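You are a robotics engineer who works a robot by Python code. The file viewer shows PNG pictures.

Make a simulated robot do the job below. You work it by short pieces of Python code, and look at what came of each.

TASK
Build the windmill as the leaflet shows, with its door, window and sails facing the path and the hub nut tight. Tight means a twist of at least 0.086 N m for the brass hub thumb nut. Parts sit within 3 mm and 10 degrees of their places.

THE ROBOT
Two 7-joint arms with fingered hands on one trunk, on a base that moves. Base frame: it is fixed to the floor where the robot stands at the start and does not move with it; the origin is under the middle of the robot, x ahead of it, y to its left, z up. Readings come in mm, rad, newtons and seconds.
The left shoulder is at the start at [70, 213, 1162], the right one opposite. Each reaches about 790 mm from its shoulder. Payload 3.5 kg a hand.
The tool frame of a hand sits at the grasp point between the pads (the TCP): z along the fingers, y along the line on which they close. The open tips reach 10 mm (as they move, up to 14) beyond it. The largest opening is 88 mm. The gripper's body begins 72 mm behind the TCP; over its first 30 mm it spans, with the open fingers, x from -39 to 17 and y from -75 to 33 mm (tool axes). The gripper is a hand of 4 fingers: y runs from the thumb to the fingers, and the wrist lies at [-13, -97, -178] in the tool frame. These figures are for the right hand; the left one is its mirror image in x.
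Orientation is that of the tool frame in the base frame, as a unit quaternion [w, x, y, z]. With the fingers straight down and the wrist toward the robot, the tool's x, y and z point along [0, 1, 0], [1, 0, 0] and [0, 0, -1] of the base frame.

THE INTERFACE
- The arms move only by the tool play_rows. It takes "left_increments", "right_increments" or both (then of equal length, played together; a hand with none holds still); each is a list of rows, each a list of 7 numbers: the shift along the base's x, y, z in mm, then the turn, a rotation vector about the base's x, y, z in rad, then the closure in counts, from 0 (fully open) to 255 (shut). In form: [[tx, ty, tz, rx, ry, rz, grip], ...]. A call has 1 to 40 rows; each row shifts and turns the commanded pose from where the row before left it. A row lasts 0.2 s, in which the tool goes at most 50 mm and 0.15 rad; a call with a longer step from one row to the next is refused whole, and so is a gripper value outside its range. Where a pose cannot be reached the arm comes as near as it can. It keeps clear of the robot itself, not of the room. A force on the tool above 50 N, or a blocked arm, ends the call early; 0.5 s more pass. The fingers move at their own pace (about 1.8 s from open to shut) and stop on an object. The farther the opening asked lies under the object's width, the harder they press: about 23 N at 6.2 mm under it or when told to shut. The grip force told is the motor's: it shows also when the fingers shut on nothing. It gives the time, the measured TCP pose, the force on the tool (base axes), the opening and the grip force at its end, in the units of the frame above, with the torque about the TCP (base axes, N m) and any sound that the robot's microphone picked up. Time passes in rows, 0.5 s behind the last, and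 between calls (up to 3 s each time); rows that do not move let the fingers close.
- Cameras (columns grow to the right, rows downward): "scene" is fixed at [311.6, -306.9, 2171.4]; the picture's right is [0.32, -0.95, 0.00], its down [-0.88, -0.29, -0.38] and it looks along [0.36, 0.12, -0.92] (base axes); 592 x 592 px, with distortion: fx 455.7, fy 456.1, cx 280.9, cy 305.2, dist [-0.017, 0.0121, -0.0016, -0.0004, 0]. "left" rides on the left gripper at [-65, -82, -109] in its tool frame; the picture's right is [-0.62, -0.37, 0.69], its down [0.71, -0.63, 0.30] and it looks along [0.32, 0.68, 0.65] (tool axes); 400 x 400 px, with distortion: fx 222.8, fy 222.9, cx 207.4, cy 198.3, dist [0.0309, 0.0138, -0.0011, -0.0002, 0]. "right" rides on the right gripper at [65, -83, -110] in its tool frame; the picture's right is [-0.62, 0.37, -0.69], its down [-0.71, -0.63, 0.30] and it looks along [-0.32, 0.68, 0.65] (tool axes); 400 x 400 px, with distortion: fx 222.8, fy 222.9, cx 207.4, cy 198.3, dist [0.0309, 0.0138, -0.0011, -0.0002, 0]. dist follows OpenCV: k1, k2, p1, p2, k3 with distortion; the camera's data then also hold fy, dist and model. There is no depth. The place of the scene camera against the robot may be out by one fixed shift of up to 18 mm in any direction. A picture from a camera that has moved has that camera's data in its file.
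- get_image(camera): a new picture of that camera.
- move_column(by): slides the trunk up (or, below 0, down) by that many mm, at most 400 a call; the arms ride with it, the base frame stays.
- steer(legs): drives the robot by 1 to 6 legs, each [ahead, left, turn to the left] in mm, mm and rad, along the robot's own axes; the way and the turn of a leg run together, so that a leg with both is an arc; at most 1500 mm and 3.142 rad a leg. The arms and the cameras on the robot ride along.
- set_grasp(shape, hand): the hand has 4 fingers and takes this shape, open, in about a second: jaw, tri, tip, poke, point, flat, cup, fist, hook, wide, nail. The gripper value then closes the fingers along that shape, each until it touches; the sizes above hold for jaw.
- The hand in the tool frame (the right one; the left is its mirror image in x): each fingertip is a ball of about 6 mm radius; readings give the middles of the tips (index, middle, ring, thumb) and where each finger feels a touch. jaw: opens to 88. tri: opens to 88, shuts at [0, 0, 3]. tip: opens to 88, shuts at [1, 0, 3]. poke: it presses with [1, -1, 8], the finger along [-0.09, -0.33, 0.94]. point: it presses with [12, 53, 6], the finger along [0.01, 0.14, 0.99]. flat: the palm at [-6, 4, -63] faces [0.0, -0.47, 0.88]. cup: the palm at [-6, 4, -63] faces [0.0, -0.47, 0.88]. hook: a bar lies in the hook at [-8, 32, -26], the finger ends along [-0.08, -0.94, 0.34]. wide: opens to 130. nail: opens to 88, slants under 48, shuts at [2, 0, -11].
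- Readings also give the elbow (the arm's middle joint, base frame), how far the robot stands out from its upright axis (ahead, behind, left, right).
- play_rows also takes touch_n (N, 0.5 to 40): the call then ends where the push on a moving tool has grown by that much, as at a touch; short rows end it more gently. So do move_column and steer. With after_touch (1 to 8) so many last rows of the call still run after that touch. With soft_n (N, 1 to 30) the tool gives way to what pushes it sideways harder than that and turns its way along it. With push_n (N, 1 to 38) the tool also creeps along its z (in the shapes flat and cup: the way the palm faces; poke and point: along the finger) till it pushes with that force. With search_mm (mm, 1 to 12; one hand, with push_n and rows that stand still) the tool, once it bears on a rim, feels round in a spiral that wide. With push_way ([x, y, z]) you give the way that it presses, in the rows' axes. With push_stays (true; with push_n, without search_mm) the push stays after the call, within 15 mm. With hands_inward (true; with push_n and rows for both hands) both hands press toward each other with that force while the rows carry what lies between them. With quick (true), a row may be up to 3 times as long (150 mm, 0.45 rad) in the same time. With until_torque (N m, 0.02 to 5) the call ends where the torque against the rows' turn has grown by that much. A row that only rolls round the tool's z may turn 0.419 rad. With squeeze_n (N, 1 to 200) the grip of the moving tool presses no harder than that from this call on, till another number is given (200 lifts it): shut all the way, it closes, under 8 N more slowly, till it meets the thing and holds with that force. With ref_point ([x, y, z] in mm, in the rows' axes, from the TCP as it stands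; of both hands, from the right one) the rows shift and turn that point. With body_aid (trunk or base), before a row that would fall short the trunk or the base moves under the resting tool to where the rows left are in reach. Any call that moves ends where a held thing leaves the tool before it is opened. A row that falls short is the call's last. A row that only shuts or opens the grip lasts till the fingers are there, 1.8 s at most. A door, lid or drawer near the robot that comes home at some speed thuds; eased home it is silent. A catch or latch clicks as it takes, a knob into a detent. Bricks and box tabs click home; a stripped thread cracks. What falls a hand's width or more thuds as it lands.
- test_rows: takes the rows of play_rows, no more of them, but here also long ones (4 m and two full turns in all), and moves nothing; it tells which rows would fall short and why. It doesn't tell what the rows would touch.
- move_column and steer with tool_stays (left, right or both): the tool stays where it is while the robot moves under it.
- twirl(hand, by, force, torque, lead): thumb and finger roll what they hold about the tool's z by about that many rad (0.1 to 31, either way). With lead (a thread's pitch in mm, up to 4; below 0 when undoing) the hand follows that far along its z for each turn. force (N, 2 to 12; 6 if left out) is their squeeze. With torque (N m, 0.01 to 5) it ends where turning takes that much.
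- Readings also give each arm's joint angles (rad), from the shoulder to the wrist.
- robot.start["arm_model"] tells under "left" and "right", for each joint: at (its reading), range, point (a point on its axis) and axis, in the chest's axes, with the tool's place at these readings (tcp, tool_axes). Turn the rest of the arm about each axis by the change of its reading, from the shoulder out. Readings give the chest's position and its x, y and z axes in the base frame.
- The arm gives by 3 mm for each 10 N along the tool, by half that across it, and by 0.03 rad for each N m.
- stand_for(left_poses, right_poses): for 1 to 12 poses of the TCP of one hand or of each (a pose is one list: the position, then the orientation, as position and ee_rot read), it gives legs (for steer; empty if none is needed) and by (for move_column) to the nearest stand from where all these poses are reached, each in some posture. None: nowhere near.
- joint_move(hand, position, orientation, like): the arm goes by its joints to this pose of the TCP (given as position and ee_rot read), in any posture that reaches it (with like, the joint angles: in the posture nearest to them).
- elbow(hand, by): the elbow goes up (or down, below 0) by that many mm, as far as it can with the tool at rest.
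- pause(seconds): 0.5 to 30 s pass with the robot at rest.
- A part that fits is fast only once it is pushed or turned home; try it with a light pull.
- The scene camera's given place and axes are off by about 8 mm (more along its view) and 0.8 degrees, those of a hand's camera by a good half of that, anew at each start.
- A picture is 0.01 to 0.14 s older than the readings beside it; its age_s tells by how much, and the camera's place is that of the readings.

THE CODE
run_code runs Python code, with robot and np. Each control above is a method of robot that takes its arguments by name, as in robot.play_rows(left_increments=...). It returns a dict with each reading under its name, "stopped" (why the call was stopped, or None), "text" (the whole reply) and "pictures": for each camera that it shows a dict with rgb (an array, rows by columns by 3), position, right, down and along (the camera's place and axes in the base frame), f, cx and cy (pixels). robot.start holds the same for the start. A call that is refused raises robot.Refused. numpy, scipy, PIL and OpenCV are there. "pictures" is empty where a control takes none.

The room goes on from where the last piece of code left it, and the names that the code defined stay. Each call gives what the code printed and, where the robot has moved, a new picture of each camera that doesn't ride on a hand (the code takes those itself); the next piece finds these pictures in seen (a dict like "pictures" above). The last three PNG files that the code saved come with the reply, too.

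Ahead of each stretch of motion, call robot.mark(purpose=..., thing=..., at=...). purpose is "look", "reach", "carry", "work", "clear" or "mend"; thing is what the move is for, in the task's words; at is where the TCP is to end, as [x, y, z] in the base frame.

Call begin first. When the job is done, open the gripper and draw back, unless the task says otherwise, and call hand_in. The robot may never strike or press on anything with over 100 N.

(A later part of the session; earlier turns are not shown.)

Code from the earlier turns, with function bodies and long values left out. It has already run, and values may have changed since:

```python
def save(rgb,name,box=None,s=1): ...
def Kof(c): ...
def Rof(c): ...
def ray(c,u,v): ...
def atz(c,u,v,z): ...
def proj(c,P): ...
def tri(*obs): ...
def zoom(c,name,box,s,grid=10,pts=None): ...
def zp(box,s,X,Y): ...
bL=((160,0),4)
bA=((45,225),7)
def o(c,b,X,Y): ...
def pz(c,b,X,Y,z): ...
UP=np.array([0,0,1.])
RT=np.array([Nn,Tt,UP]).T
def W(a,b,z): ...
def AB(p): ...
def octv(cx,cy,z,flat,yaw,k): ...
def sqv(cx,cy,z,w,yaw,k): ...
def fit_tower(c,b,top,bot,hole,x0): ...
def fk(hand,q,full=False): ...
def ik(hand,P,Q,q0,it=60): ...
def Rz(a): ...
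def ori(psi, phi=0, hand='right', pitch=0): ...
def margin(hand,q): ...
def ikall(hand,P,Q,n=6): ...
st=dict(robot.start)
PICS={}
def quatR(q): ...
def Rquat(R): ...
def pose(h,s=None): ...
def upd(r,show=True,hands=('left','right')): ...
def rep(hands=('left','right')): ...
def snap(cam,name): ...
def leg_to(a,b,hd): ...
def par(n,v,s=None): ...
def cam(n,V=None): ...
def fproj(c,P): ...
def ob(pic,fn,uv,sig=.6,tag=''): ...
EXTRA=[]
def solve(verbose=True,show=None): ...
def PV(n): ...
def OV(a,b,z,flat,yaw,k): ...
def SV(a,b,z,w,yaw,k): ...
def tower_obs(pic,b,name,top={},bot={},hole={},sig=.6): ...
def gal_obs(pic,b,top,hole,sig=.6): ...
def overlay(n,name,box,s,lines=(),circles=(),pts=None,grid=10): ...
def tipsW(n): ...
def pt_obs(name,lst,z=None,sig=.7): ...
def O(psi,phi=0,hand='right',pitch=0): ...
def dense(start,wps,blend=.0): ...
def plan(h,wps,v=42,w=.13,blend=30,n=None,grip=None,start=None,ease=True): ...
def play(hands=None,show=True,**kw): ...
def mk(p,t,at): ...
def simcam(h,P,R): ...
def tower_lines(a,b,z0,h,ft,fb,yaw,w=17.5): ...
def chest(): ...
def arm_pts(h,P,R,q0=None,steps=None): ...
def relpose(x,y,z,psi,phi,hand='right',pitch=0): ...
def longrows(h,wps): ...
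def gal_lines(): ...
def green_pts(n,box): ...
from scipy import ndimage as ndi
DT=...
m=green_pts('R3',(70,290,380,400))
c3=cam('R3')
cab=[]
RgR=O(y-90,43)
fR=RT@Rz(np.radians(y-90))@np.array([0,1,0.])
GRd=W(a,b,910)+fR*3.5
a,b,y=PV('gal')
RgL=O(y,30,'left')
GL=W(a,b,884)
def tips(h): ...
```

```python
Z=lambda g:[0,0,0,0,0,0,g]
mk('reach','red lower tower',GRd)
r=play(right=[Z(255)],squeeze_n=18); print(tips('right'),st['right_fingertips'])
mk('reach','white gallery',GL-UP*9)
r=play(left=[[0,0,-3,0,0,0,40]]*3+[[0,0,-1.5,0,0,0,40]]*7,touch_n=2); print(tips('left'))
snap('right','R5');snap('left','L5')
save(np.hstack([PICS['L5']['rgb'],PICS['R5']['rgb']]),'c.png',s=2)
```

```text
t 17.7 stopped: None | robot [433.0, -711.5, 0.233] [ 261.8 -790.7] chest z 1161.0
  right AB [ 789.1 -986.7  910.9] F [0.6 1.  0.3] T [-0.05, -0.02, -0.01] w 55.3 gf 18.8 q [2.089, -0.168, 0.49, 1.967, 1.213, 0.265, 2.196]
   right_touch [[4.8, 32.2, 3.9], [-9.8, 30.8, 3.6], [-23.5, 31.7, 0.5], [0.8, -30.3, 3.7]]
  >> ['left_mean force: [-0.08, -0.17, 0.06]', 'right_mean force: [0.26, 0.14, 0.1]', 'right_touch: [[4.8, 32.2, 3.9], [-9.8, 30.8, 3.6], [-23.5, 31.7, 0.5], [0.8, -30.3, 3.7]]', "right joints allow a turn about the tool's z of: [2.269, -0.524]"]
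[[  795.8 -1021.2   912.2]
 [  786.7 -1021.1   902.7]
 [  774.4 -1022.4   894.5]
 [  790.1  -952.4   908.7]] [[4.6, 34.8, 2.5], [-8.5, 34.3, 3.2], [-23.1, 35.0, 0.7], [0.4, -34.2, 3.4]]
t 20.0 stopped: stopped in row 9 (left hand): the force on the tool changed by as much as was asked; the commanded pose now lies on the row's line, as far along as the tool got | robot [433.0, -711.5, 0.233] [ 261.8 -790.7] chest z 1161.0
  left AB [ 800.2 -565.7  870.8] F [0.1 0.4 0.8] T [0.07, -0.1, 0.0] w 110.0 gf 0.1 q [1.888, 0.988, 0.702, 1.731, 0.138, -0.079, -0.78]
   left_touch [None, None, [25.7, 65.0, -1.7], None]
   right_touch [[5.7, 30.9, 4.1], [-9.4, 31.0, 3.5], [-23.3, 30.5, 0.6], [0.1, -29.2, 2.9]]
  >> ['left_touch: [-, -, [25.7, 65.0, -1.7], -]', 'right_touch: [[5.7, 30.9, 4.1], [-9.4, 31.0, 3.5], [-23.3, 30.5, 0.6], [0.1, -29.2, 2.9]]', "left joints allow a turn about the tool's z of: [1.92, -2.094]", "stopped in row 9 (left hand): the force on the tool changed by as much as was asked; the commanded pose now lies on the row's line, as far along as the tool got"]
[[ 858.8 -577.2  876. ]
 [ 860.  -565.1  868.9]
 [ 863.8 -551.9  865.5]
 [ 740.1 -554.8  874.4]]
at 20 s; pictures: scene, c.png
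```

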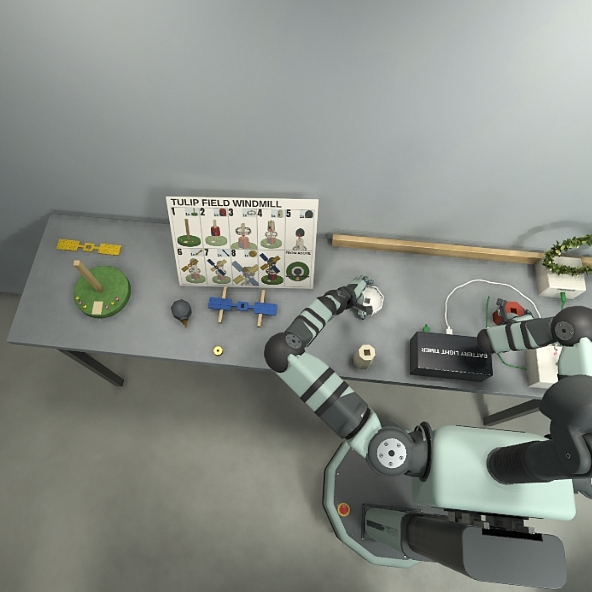

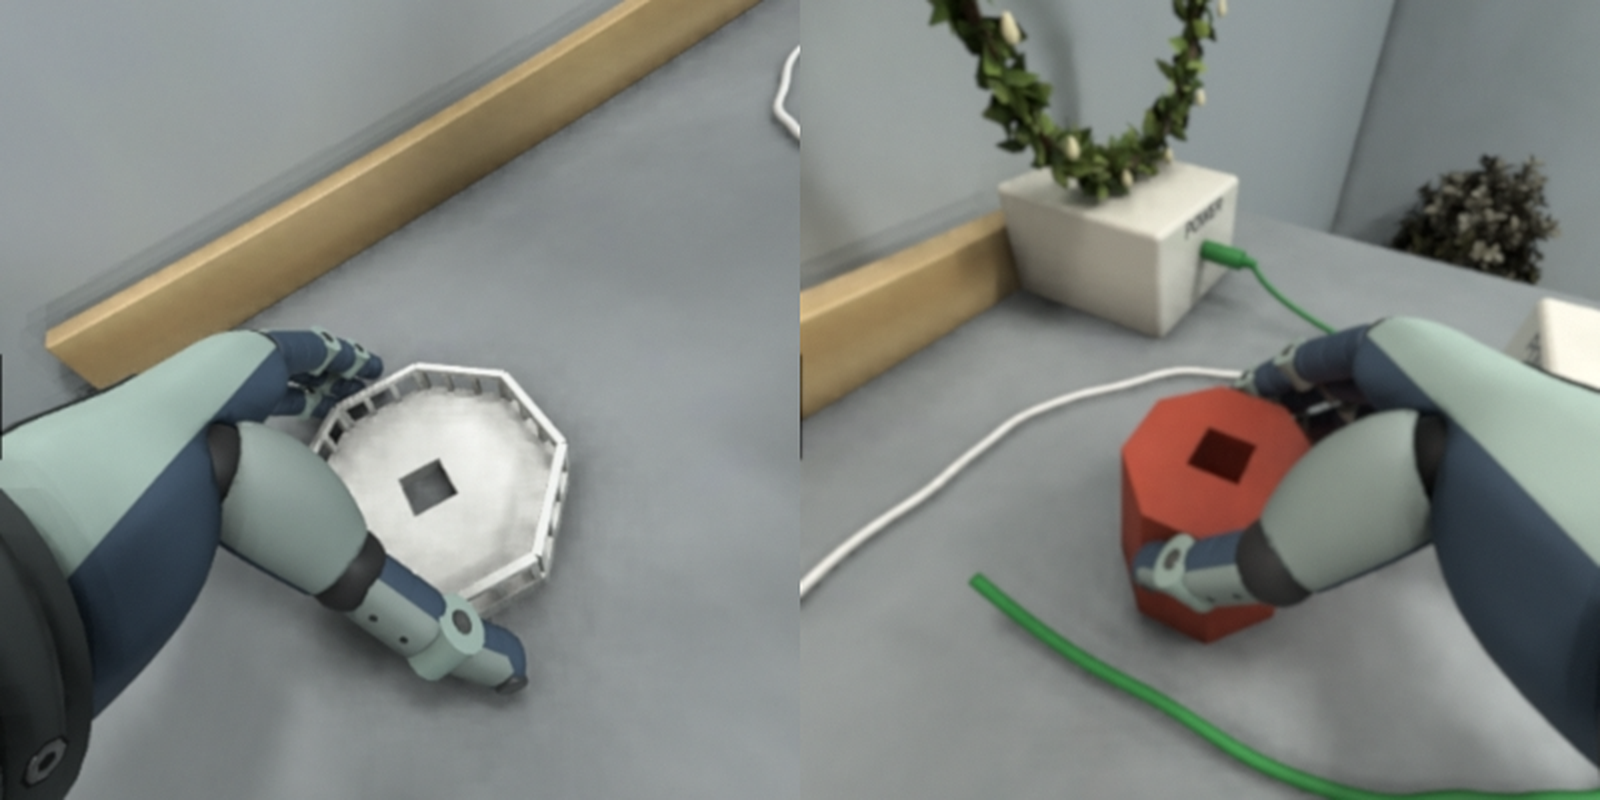

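```python
EXTRA.append(lambda V:(V['zt'][0]-859.8)/.6)
r=play(left=[[0,0.5,3,0,0,0,52],[0,0.3,1.5,0,0,0,66],Z(255)],squeeze_n=12); print(tips('left'),st['left_fingertips'])
snap('left','L6')
save(PICS['L6']['rgb'],'c.png',s=2.5)
```

```text
t 21.6 stopped: None | robot [433.0, -711.5, 0.233] [ 261.8 -790.7] chest z 1161.0
  left AB [ 801.9 -564.9  876.8] F [-0.7  1.3  4.5] T [0.01, -0.16, 0.0] w 89.8 gf 11.8 q [1.906, 0.998, 0.7, 1.742, 0.147, -0.082, -0.778]
   left_touch [[-4.8, 44.6, -2.0], [9.7, 43.9, 6.0], [19.4, 43.7, 0.7], [0.3, -48.4, -5.2]]
   right_touch [[4.9, 31.4, 3.9], [-8.6, 30.7, 4.4], [-22.9, 31.6, -0.1], [0.8, -29.7, 2.7]]
  >> ['left_touch: [[-4.8, 44.6, -2.0], [9.7, 43.9, 6.0], [19.4, 43.7, 0.7], [0.3, -48.4, -5.2]]', 'right_touch: [[4.9, 31.4, 3.9], [-8.6, 30.7, 4.4], [-22.9, 31.6, -0.1], [0.8, -29.7, 2.7]]', "left joints allow a turn about the tool's z of: [1.92, -2.094]"]
[[ 850.1 -578.7  878.3]
 [ 850.3 -566.5  869.3]
 [ 852.4 -551.7  865.7]
 [ 749.5 -557.3  875.5]] [[-6.4, 49.7, 2.5], [8.6, 48.1, 4.2], [23.3, 48.0, -0.1], [0.4, -52.9, 0.8]]
at 22 s; pictures: scene, c.png
```

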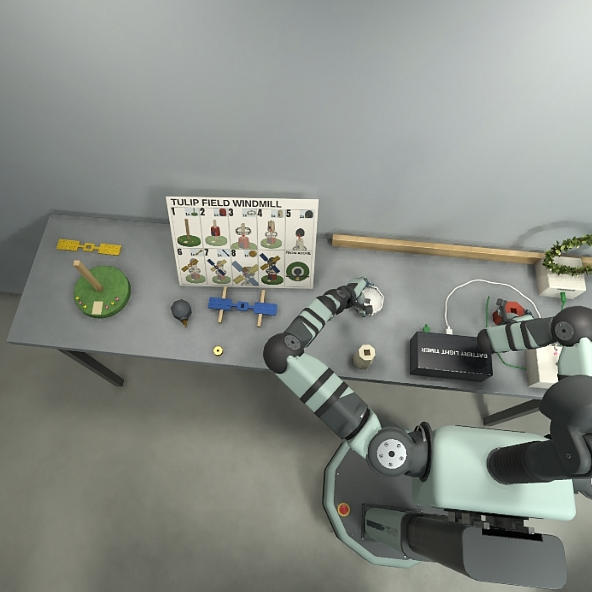

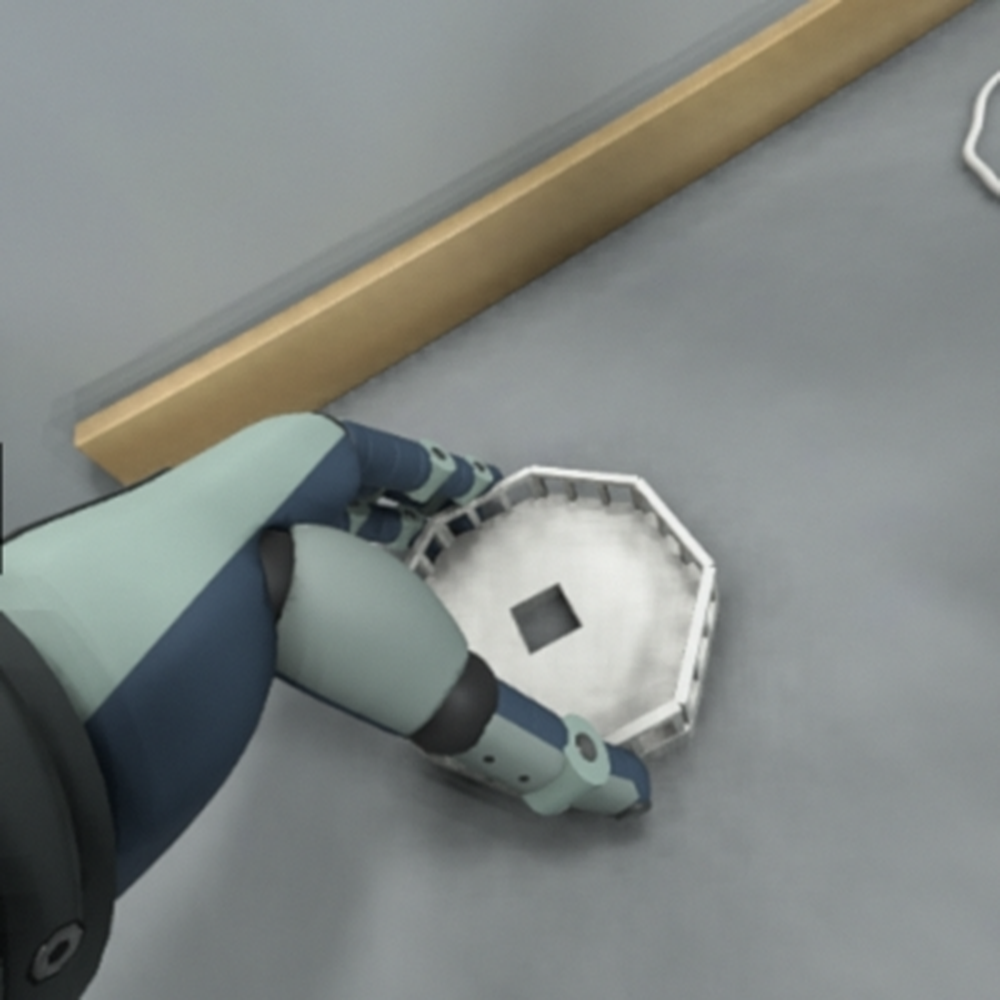

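```python
pl,Rl=pose('left'); pr,Rr=pose('right')
mk('carry','red lower tower and white gallery',pr+UP*235)
dz=[4,8,15,25,32,36,36,32,25,15,7]
r=play(left=[[0,0,d,0,0,0,255] for d in dz],right=[[0,0,d,0,0,0,255] for d in dz])
snap('right','R7');snap('left','L7')
save(np.hstack([PICS['L7']['rgb'],PICS['R7']['rgb']]),'c.png',s=2)
c=cam('L0')
print([AB(atz(c,u,v,0)) for u,v in [(75,398),(205,366),(220,398),(300,398),(398,398),(398,200)]])
c=cam('S1'); print([AB(atz(c,u,v,0)) for u,v in [(0,295),(0,400),(0,500),(0,590),(150,590)]])
print(tri((cam('L0'),)+zp(*bL,35,889),(cam('S0'),)+zp(*bA,222,265)),AB(tri((cam('L0'),)+zp(*bL,35,889),(cam('S0'),)+zp(*bA,222,265))[0]))
print(AB(atz(cam('S0'),*zp(*bA,385,450),881)),AB(atz(cam('L0'),*zp(*bL,272,957),881)),PV('path FL'),PV('path NL'),PV('path FR'),PV('path NR'))
print('corners',[AB(atz(cam('S1'),u,v,860)) for u,v in [(51,211),(7,343)]],AB(atz(cam('S1'),121,384,0)))
```

```text
t 23.1 stopped: stopped in row 6 (left hand): the held thing left the tool; the commanded pose is now the measured one | robot [433.0, -711.5, 0.233] [ 261.8 -790.7] chest z 1161.5
  left AB [ 804.1 -564.   929. ] F [-0.6 -0.2 -0.7] T [0.0, 0.01, 0.0] w 65.9 gf 0.1 q [2.08, 1.019, 0.691, 1.796, 0.272, -0.131, -0.717]
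  right AB [ 791.9 -985.4  964.2] F [ 0.2  0.6 -2. ] T [-0.01, 0.01, -0.01] w 55.3 gf 18.2 q [2.262, -0.12, 0.548, 2.042, 1.208, 0.18, 2.122]
   right_touch [[4.7, 30.4, 3.8], [-9.6, 30.5, 4.6], [-22.8, 31.0, -0.2], [-0.1, -29.9, 3.3]]
  >> ['right_touch: [[4.7, 30.4, 3.8], [-9.6, 30.5, 4.6], [-22.8, 31.0, -0.2], [-0.1, -29.9, 3.3]]', "left joints allow a turn about the tool's z of: [2.269, -2.094]", "right joints allow a turn about the tool's z of: [2.094, -0.698]", 'stopped in row 6 (left hand): the held thing left the tool; the commanded pose is now the measured one']
[array([2008. , 3062.8,    0. ]), array([1029.9, 1295. ,    0. ]), array([ 848.3, 1294.3,    0. ]), array([575.8, 857.3,   0. ]), array([375.2, 516.6,   0. ]), array([ 752.1, -165.6,    0. ])]
[array([1017.7, 1199.5,    0. ]), array([ 488. , 1016.8,    0. ]), array([ 61.9, 870.3,   0. ]), array([-269.3,  755.7,    0. ]), array([-204.8,  141.6,    0. ])]
(array([ 665.3,  419.8, 1067.3]), [1.9, 1.9]) [ 742.7  259.3 1067.3]
[747.5 263.9 881. ] [750.6 263.5 881. ] [705.5 268.9 884.8] [662.7 265.6 884.8] [706.4 242.4 884.8] [664.4 239.3 884.8]
corners [array([1023.3,  512.6,  860. ]), array([551.5, 507.4, 860. ])] [624.5 459.9   0. ]
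at 23 s; pictures: scene, c.png
```

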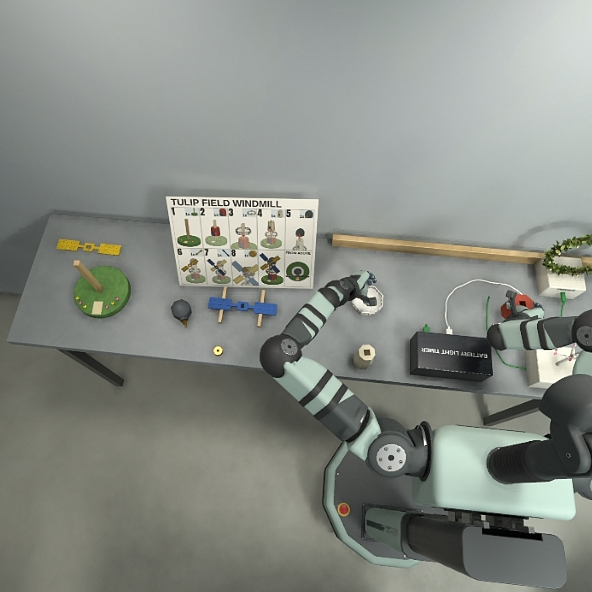

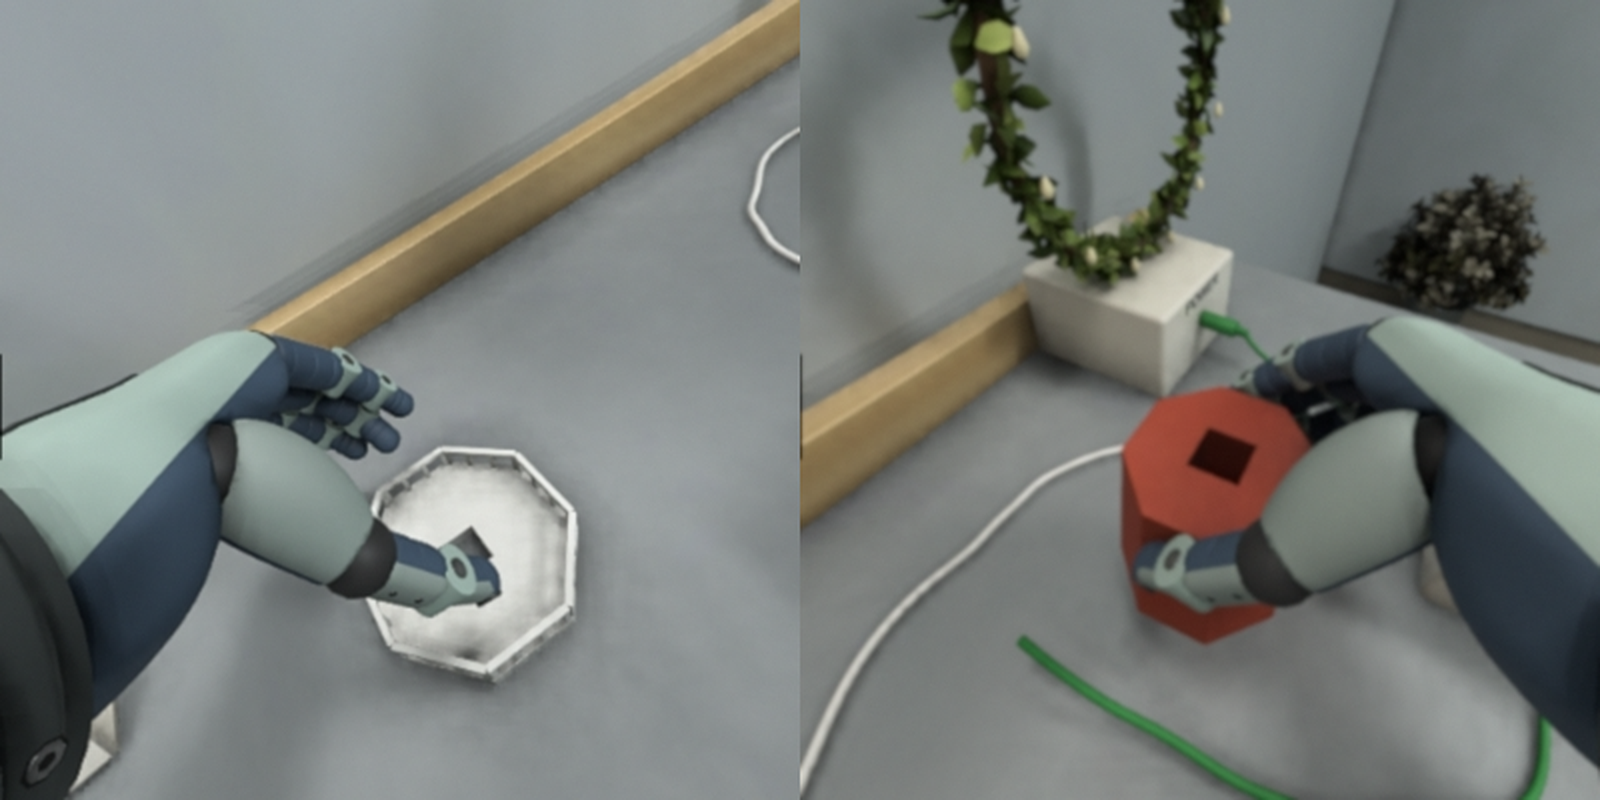

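```python
overlay('L5','a.png',(140,165,300,325),6,lines=gal_lines(),pts=gal_lines()[0][:8]+gal_lines()[1][:4])
overlay('L6','b.png',(140,165,300,325),6,lines=gal_lines(),pts=gal_lines()[0][:8]+gal_lines()[1][:4],circles=[(p,6) for p in tipsW('L6')])
overlay('L7','c.png',(160,200,310,350),6,lines=gal_lines(),pts=gal_lines()[0][:8]+gal_lines()[1][:4])
```

```text
at 23 s; pictures: a.png, b.png, c.png
```

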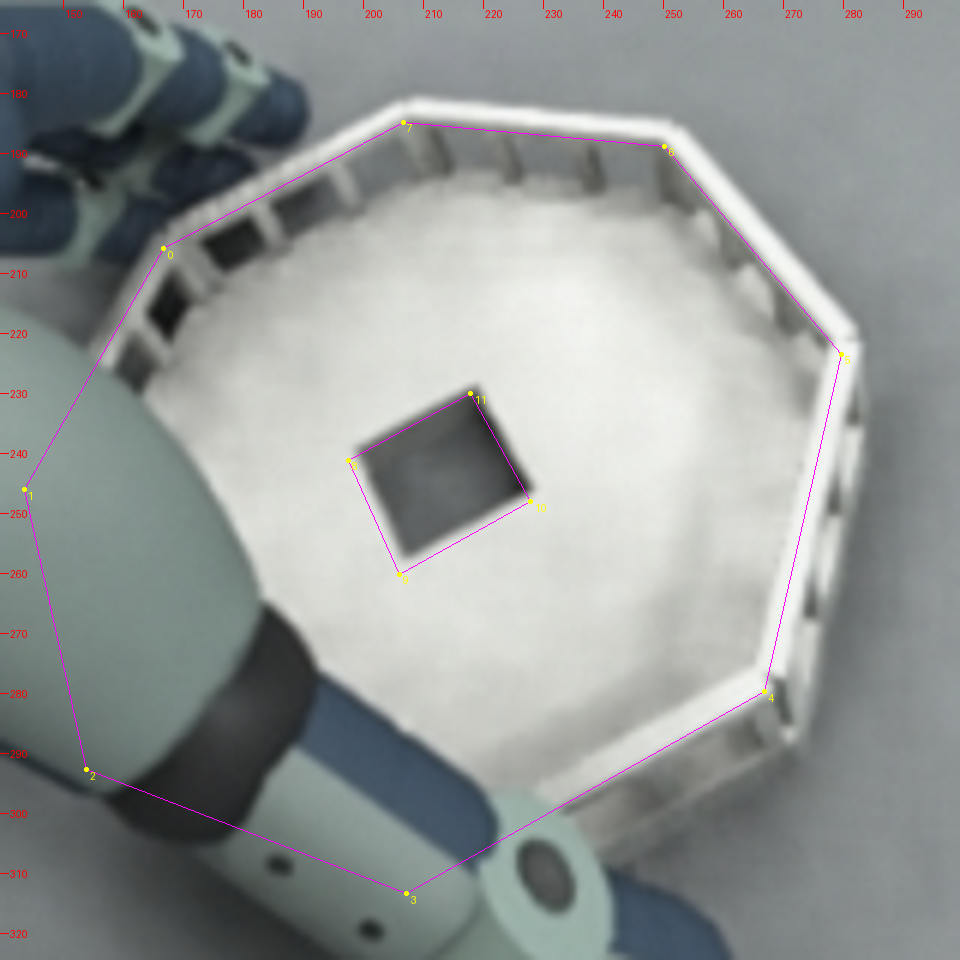

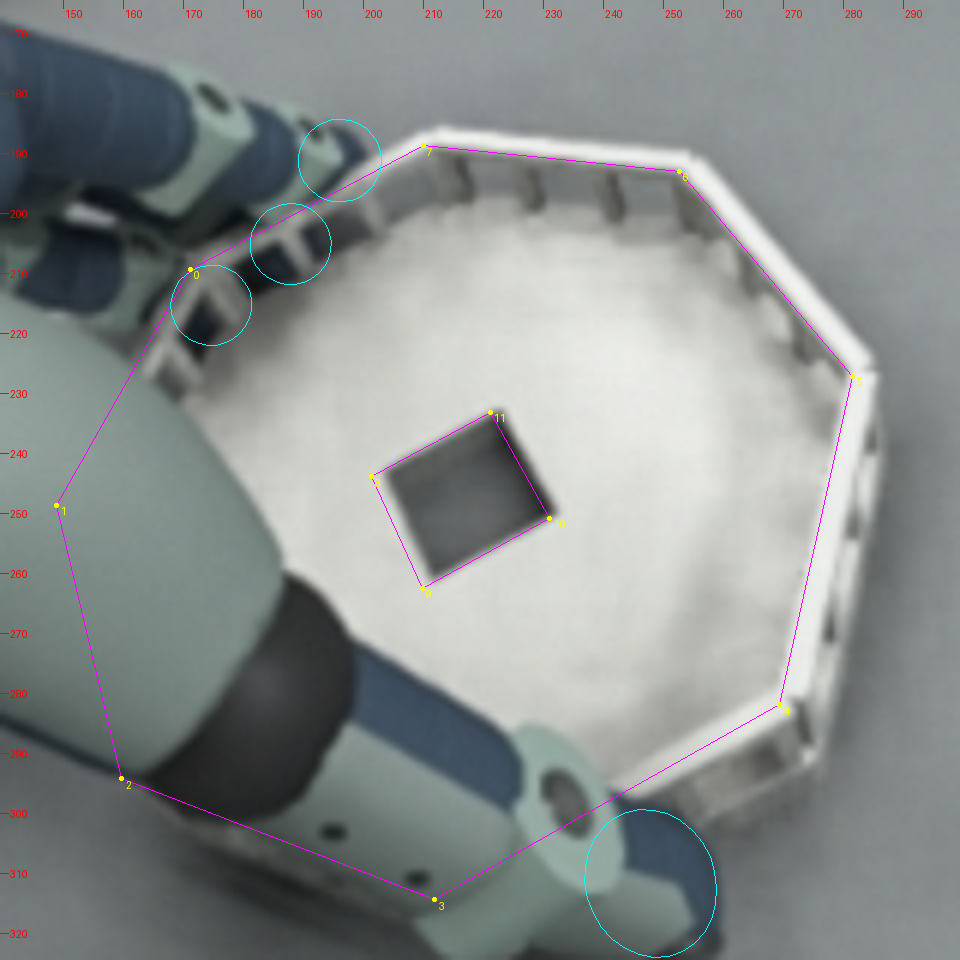

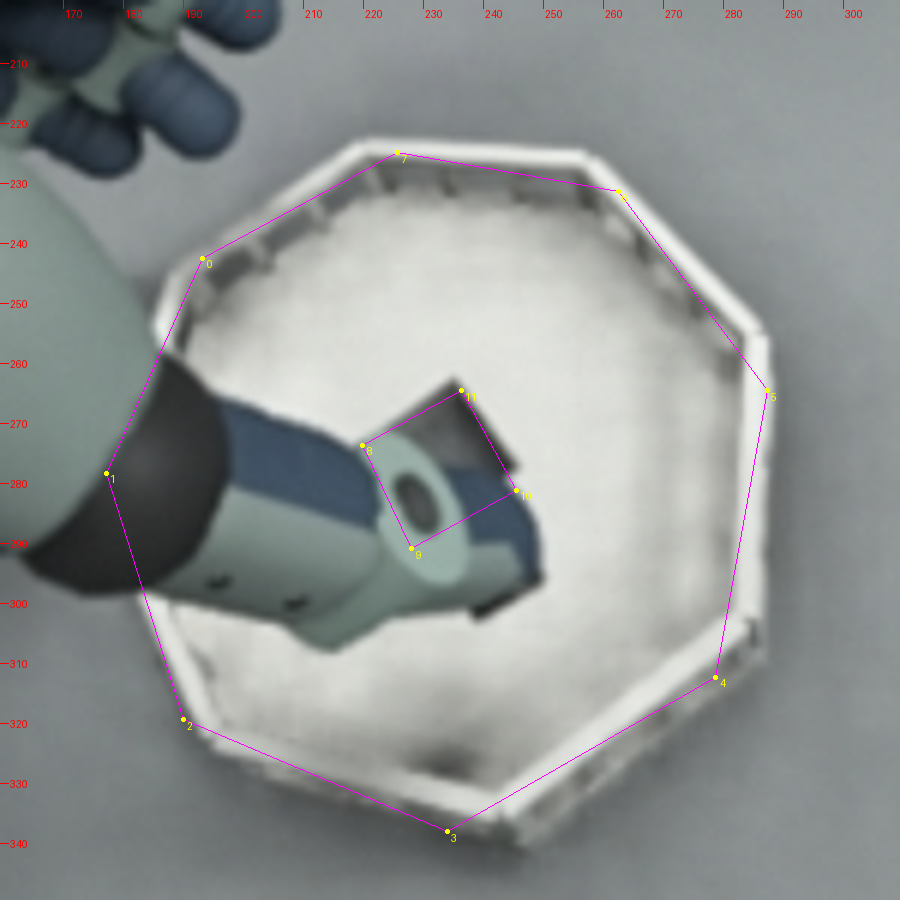

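```python
gal_obs('L5',((140,165),6),{7:(413,106),6:(676,131),5:(847,337),4:(768,668),0:(172,236)},{0:(353,450),1:(405,561),2:(536,490),3:(477,382)},.5)
par('gal2',[801,-564.5,0]); par('gal_o',[93])
def gal2_obs(pic,b,top,hole,sig=.6,nm='gal2'):
    for k,p in top.items(): ob(pic,lambda V,k=k:OV(V[nm][0],V[nm][1],V['zt'][0]+V['gal_d'][0],V['gal_d'][1],V[nm][2],k),zp(*b,*p),sig,nm+' top%d'%k)
    for k,p in hole.items(): ob(pic,lambda V,k=k:SV(V[nm][0],V[nm][1],V['zt'][0]+V['gal_d'][2],V['gal_d'][3],V[nm][2],k),zp(*b,*p),sig,nm+' hole%d'%k)
gal2_obs('L7',((160,200),6),{7:(364,147),6:(591,160),5:(758,333),4:(742,617),3:(500,802),2:(210,738)},{3:(455,375),2:(520,467)})
ob('L5',lambda V:OV(V['gal'][0],V['gal'][1],V['zt'][0]+V['gal_d'][2],V['gal_o'][0],V['gal'][2],4),zp((140,165),6,800,742),.7,'floor corner')
ob('L3',lambda V:OV(V['gal'][0],V['gal'][1],V['zt'][0]+V['gal_d'][2],V['gal_o'][0],V['gal'][2],4),zp((180,225),9,893,878),.7,'floor corner')
solve(show=['c_left','c_right','c_scene','zt','red','red_d','gal','gal2','gal_d','gal_o'])
print(st['left_fingertips'])
```

```text
c_left [ 0.352  0.134 -0.148] [ 3.3 -1.5 -8.4] sd [0.07 0.08 0.06] [0.4 0.6 0.9]
c_right [ 0.31  -0.204 -0.402] [-2.8  4.3  0.7] sd [0.1  0.12 0.13] [0.6 0.8 1. ]
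c_scene [ 0.081 -0.27  -0.222] [-8.2 11.3  2.6] sd [0.3  0.17 0.06] [4.6 7.4 1.7]
zt [860.] sd [0.5]
red [ 785.3 -985.7    2.6] sd [0.3 0.4 0.3]
red_d [64.1 59.  64.5 17.2] sd [0.7 0.4 0.8 0.3]
gal [ 800.8 -565.4   -8.3] sd [0.7 0.5 0.2]
gal2 [ 801.9 -566.1   -1. ] sd [0.6 0.6 0.3]
gal_d [20.1 88.9  6.3 17.4] sd [1.  0.5 1.1 0.2]
gal_o [92.4] sd [0.8]
rms 0.64 worst [('L5', 'gal top4', [0.2, 1.4]), ('L3', 'gal top5', [0.9, -1.2]), ('S0', 'gal top2', [-0.1, -1.2]), ('S0', 'gal top3', [0.5, -1.0]), ('L7', 'gal2 top2', [1.0, -0.9])]
[[-5.2, 40.0, 4.4], [8.8, 33.2, 3.8], [23.5, 41.1, 0.1], [0.7, -40.3, 2.4]]
at 23 s; pictures: none, as the robot has not moved
```

```python
a,b,y=PV('gal2'); RgL=O(y,5,'left'); fL=RT@Rz(np.radians(y))@np.array([0,-1,0.]); GL=W(a,b,878.3)+fL*6
mk('mend','white gallery',GL)
rows=plan('left',[(GL+UP*30,RgL),(GL,RgL)],v=14,w=.09,blend=14,grip=36); print(len(rows))
play(left=rows); print(tips('left'))
```

```text
9
t 25.8 stopped: None | robot [433.0, -711.5, 0.233] [ 261.8 -790.7] chest z 1161.5
  left AB [ 799.  -572.5  878.6] F [-0.1  0.2 -0.5] T [-0.02, -0.02, 0.01] w 112.7 gf 0.1 q [2.058, 0.723, 0.661, 1.918, 0.532, 0.374, -0.531]
   right_touch [[5.2, 30.5, 4.4], [-8.6, 30.5, 3.7], [-22.9, 32.1, -0.8], [0.0, -30.1, 3.2]]
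  >> ['right_touch: [[5.2, 30.5, 4.4], [-8.6, 30.5, 3.7], [-22.9, 32.1, -0.8], [0.0, -30.1, 3.2]]', "left joints allow a turn about the tool's z of: [4.014, -2.094]"]
[[ 860.4 -578.6  883.8]
 [ 860.9 -563.8  882. ]
 [ 861.8 -550.1  883.4]
 [ 738.1 -571.2  883.9]]
at 26 s; pictures: scene
```

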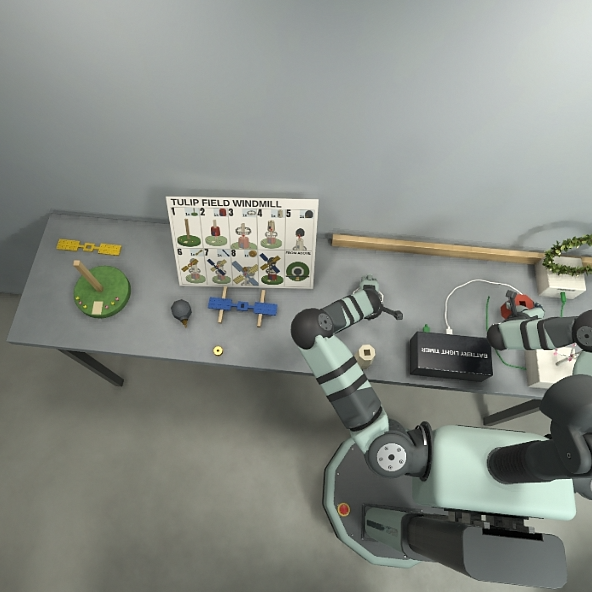

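```python
p,R=pose('left'); print(AB(GL-p))
play(left=[[*map(float,GL-p),0,0,0,36],Z(255)],squeeze_n=15); print(tips('left'),st['left_fingertips'])
def touches(h):
    p,R=pose(h); return [None if t is None else AB(p+R@np.array(t)).round(1).tolist() for t in st.get(h+'_touch',[])]
print(touches('left'))
snap('left','L8'); save(PICS['L8']['rgb'],'c.png',s=2.5)
```

```text
[ 2.8  0.4 -0.3]
t 27.7 stopped: None | robot [433.0, -711.5, 0.233] [ 261.8 -790.7] chest z 1161.5
  left AB [ 800.7 -572.3  877.6] F [-0.2  0.5  2. ] T [-0.01, -0.02, 0.01] w 88.6 gf 15.1 q [2.054, 0.717, 0.663, 1.906, 0.531, 0.365, -0.532]
   left_touch [[-5.6, 42.2, -2.7], [8.8, 42.2, -0.6], [23.5, 41.0, -2.5], [0.1, -51.0, -4.4]]
   right_touch [[5.4, 30.9, 4.3], [-8.9, 30.8, 4.4], [-24.2, 31.3, -0.3], [1.6, -30.0, 3.8]]
  >> ['left_touch: [[-5.6, 42.2, -2.7], [8.8, 42.2, -0.6], [23.5, 41.0, -2.5], [0.1, -51.0, -4.4]]', 'right_touch: [[5.4, 30.9, 4.3], [-8.9, 30.8, 4.4], [-24.2, 31.3, -0.3], [1.6, -30.0, 3.8]]', "left joints allow a turn about the tool's z of: [4.014, -2.094]"]
[[ 849.5 -578.1  875.5]
 [ 845.7 -564.7  873.6]
 [ 847.1 -550.1  876. ]
 [ 744.8 -571.5  878.7]] [[-4.7, 48.9, 2.6], [8.8, 44.8, 3.4], [23.2, 46.0, -0.2], [-0.4, -55.9, -1.2]]
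[[842.8, -578.5, 880.8], [843.1, -564.3, 877.5], [842.1, -549.5, 878.2], [749.7, -570.8, 881.9]]
at 28 s; pictures: scene, c.png
```

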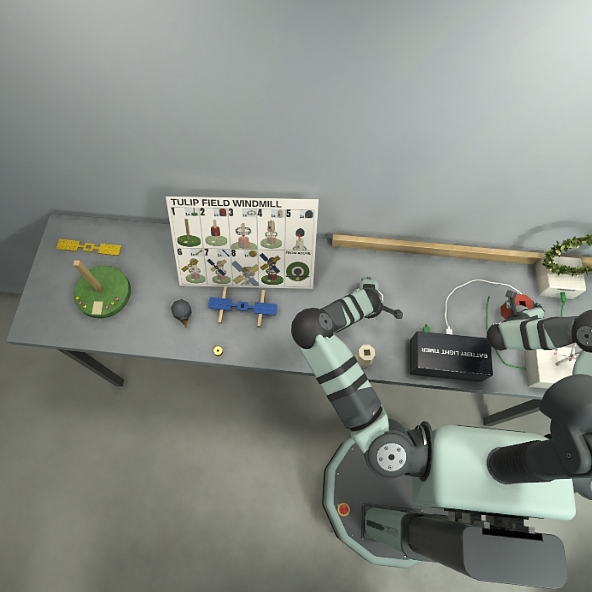

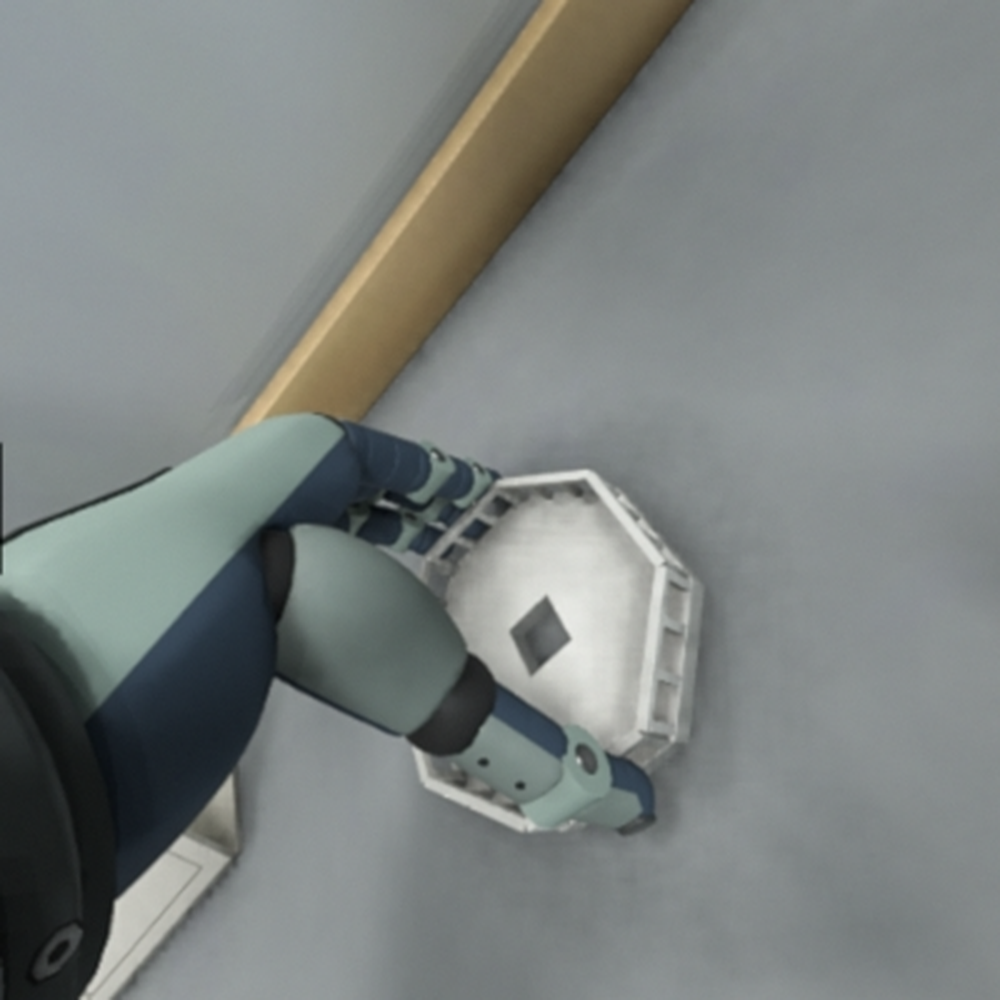

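```python
mk('carry','white gallery',GL+UP*270)
play(left=[[0,0,d,0,0,0,255] for d in (2,3,4,6,8)]); print(tips('left'),st['left_fingertips']); print(touches('left'))
snap('left','L9'); save(np.hstack([PICS['L8']['rgb'],PICS['L9']['rgb']])[150:380],'c.png',s=2)
```

```text
t 29.1 stopped: stopped in row 5 (left hand): the held thing left the tool; the commanded pose is now the measured one | robot [433.0, -711.5, 0.233] [ 261.8 -790.7] chest z 1161.5
  left AB [ 801.  -572.3  888.5] F [-0.5 -0.1  1.3] T [-0.01, 0.01, 0.01] w 28.4 gf 8.8 q [2.087, 0.723, 0.663, 1.915, 0.552, 0.342, -0.522]
   right_touch [[5.6, 31.1, 4.5], [-9.2, 31.2, 3.1], [-23.7, 30.9, 0.4], [0.9, -29.6, 3.2]]
  >> ['right_touch: [[5.6, 31.1, 4.5], [-9.2, 31.2, 3.1], [-23.7, 30.9, 0.4], [0.9, -29.6, 3.2]]', "left joints allow a turn about the tool's z of: [4.014, -2.094]", 'stopped in row 5 (left hand): the held thing left the tool; the commanded pose is now the measured one']
[[ 816.5 -577.7  887.1]
 [ 820.9 -564.6  884.9]
 [ 840.9 -550.   885.7]
 [ 791.1 -573.2  889. ]] [[-5.0, 15.6, 1.8], [8.3, 19.7, 2.8], [23.2, 39.4, 0.7], [-1.2, -9.9, -0.4]]
[]
at 29 s; pictures: scene, c.png
```

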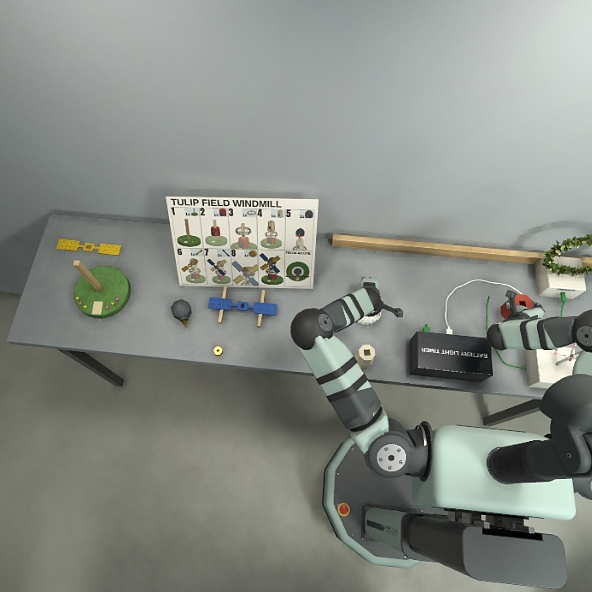

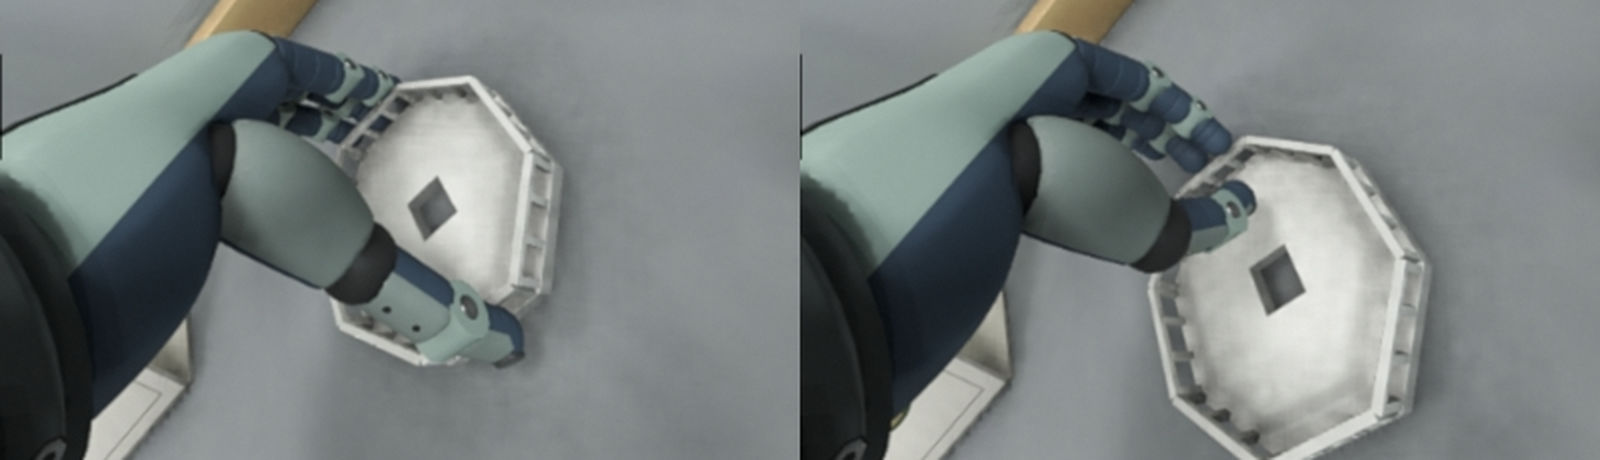

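```python
zoom(PICS['L9'],'a.png',(150,205,330,395),5.5)
zoom(PICS['L9'],'b.png',(90,150,250,300),6)
zoom(PICS['L8'],'c.png',(200,180,300,320),8)
```

```text
at 29 s; pictures: a.png, b.png, c.png
```

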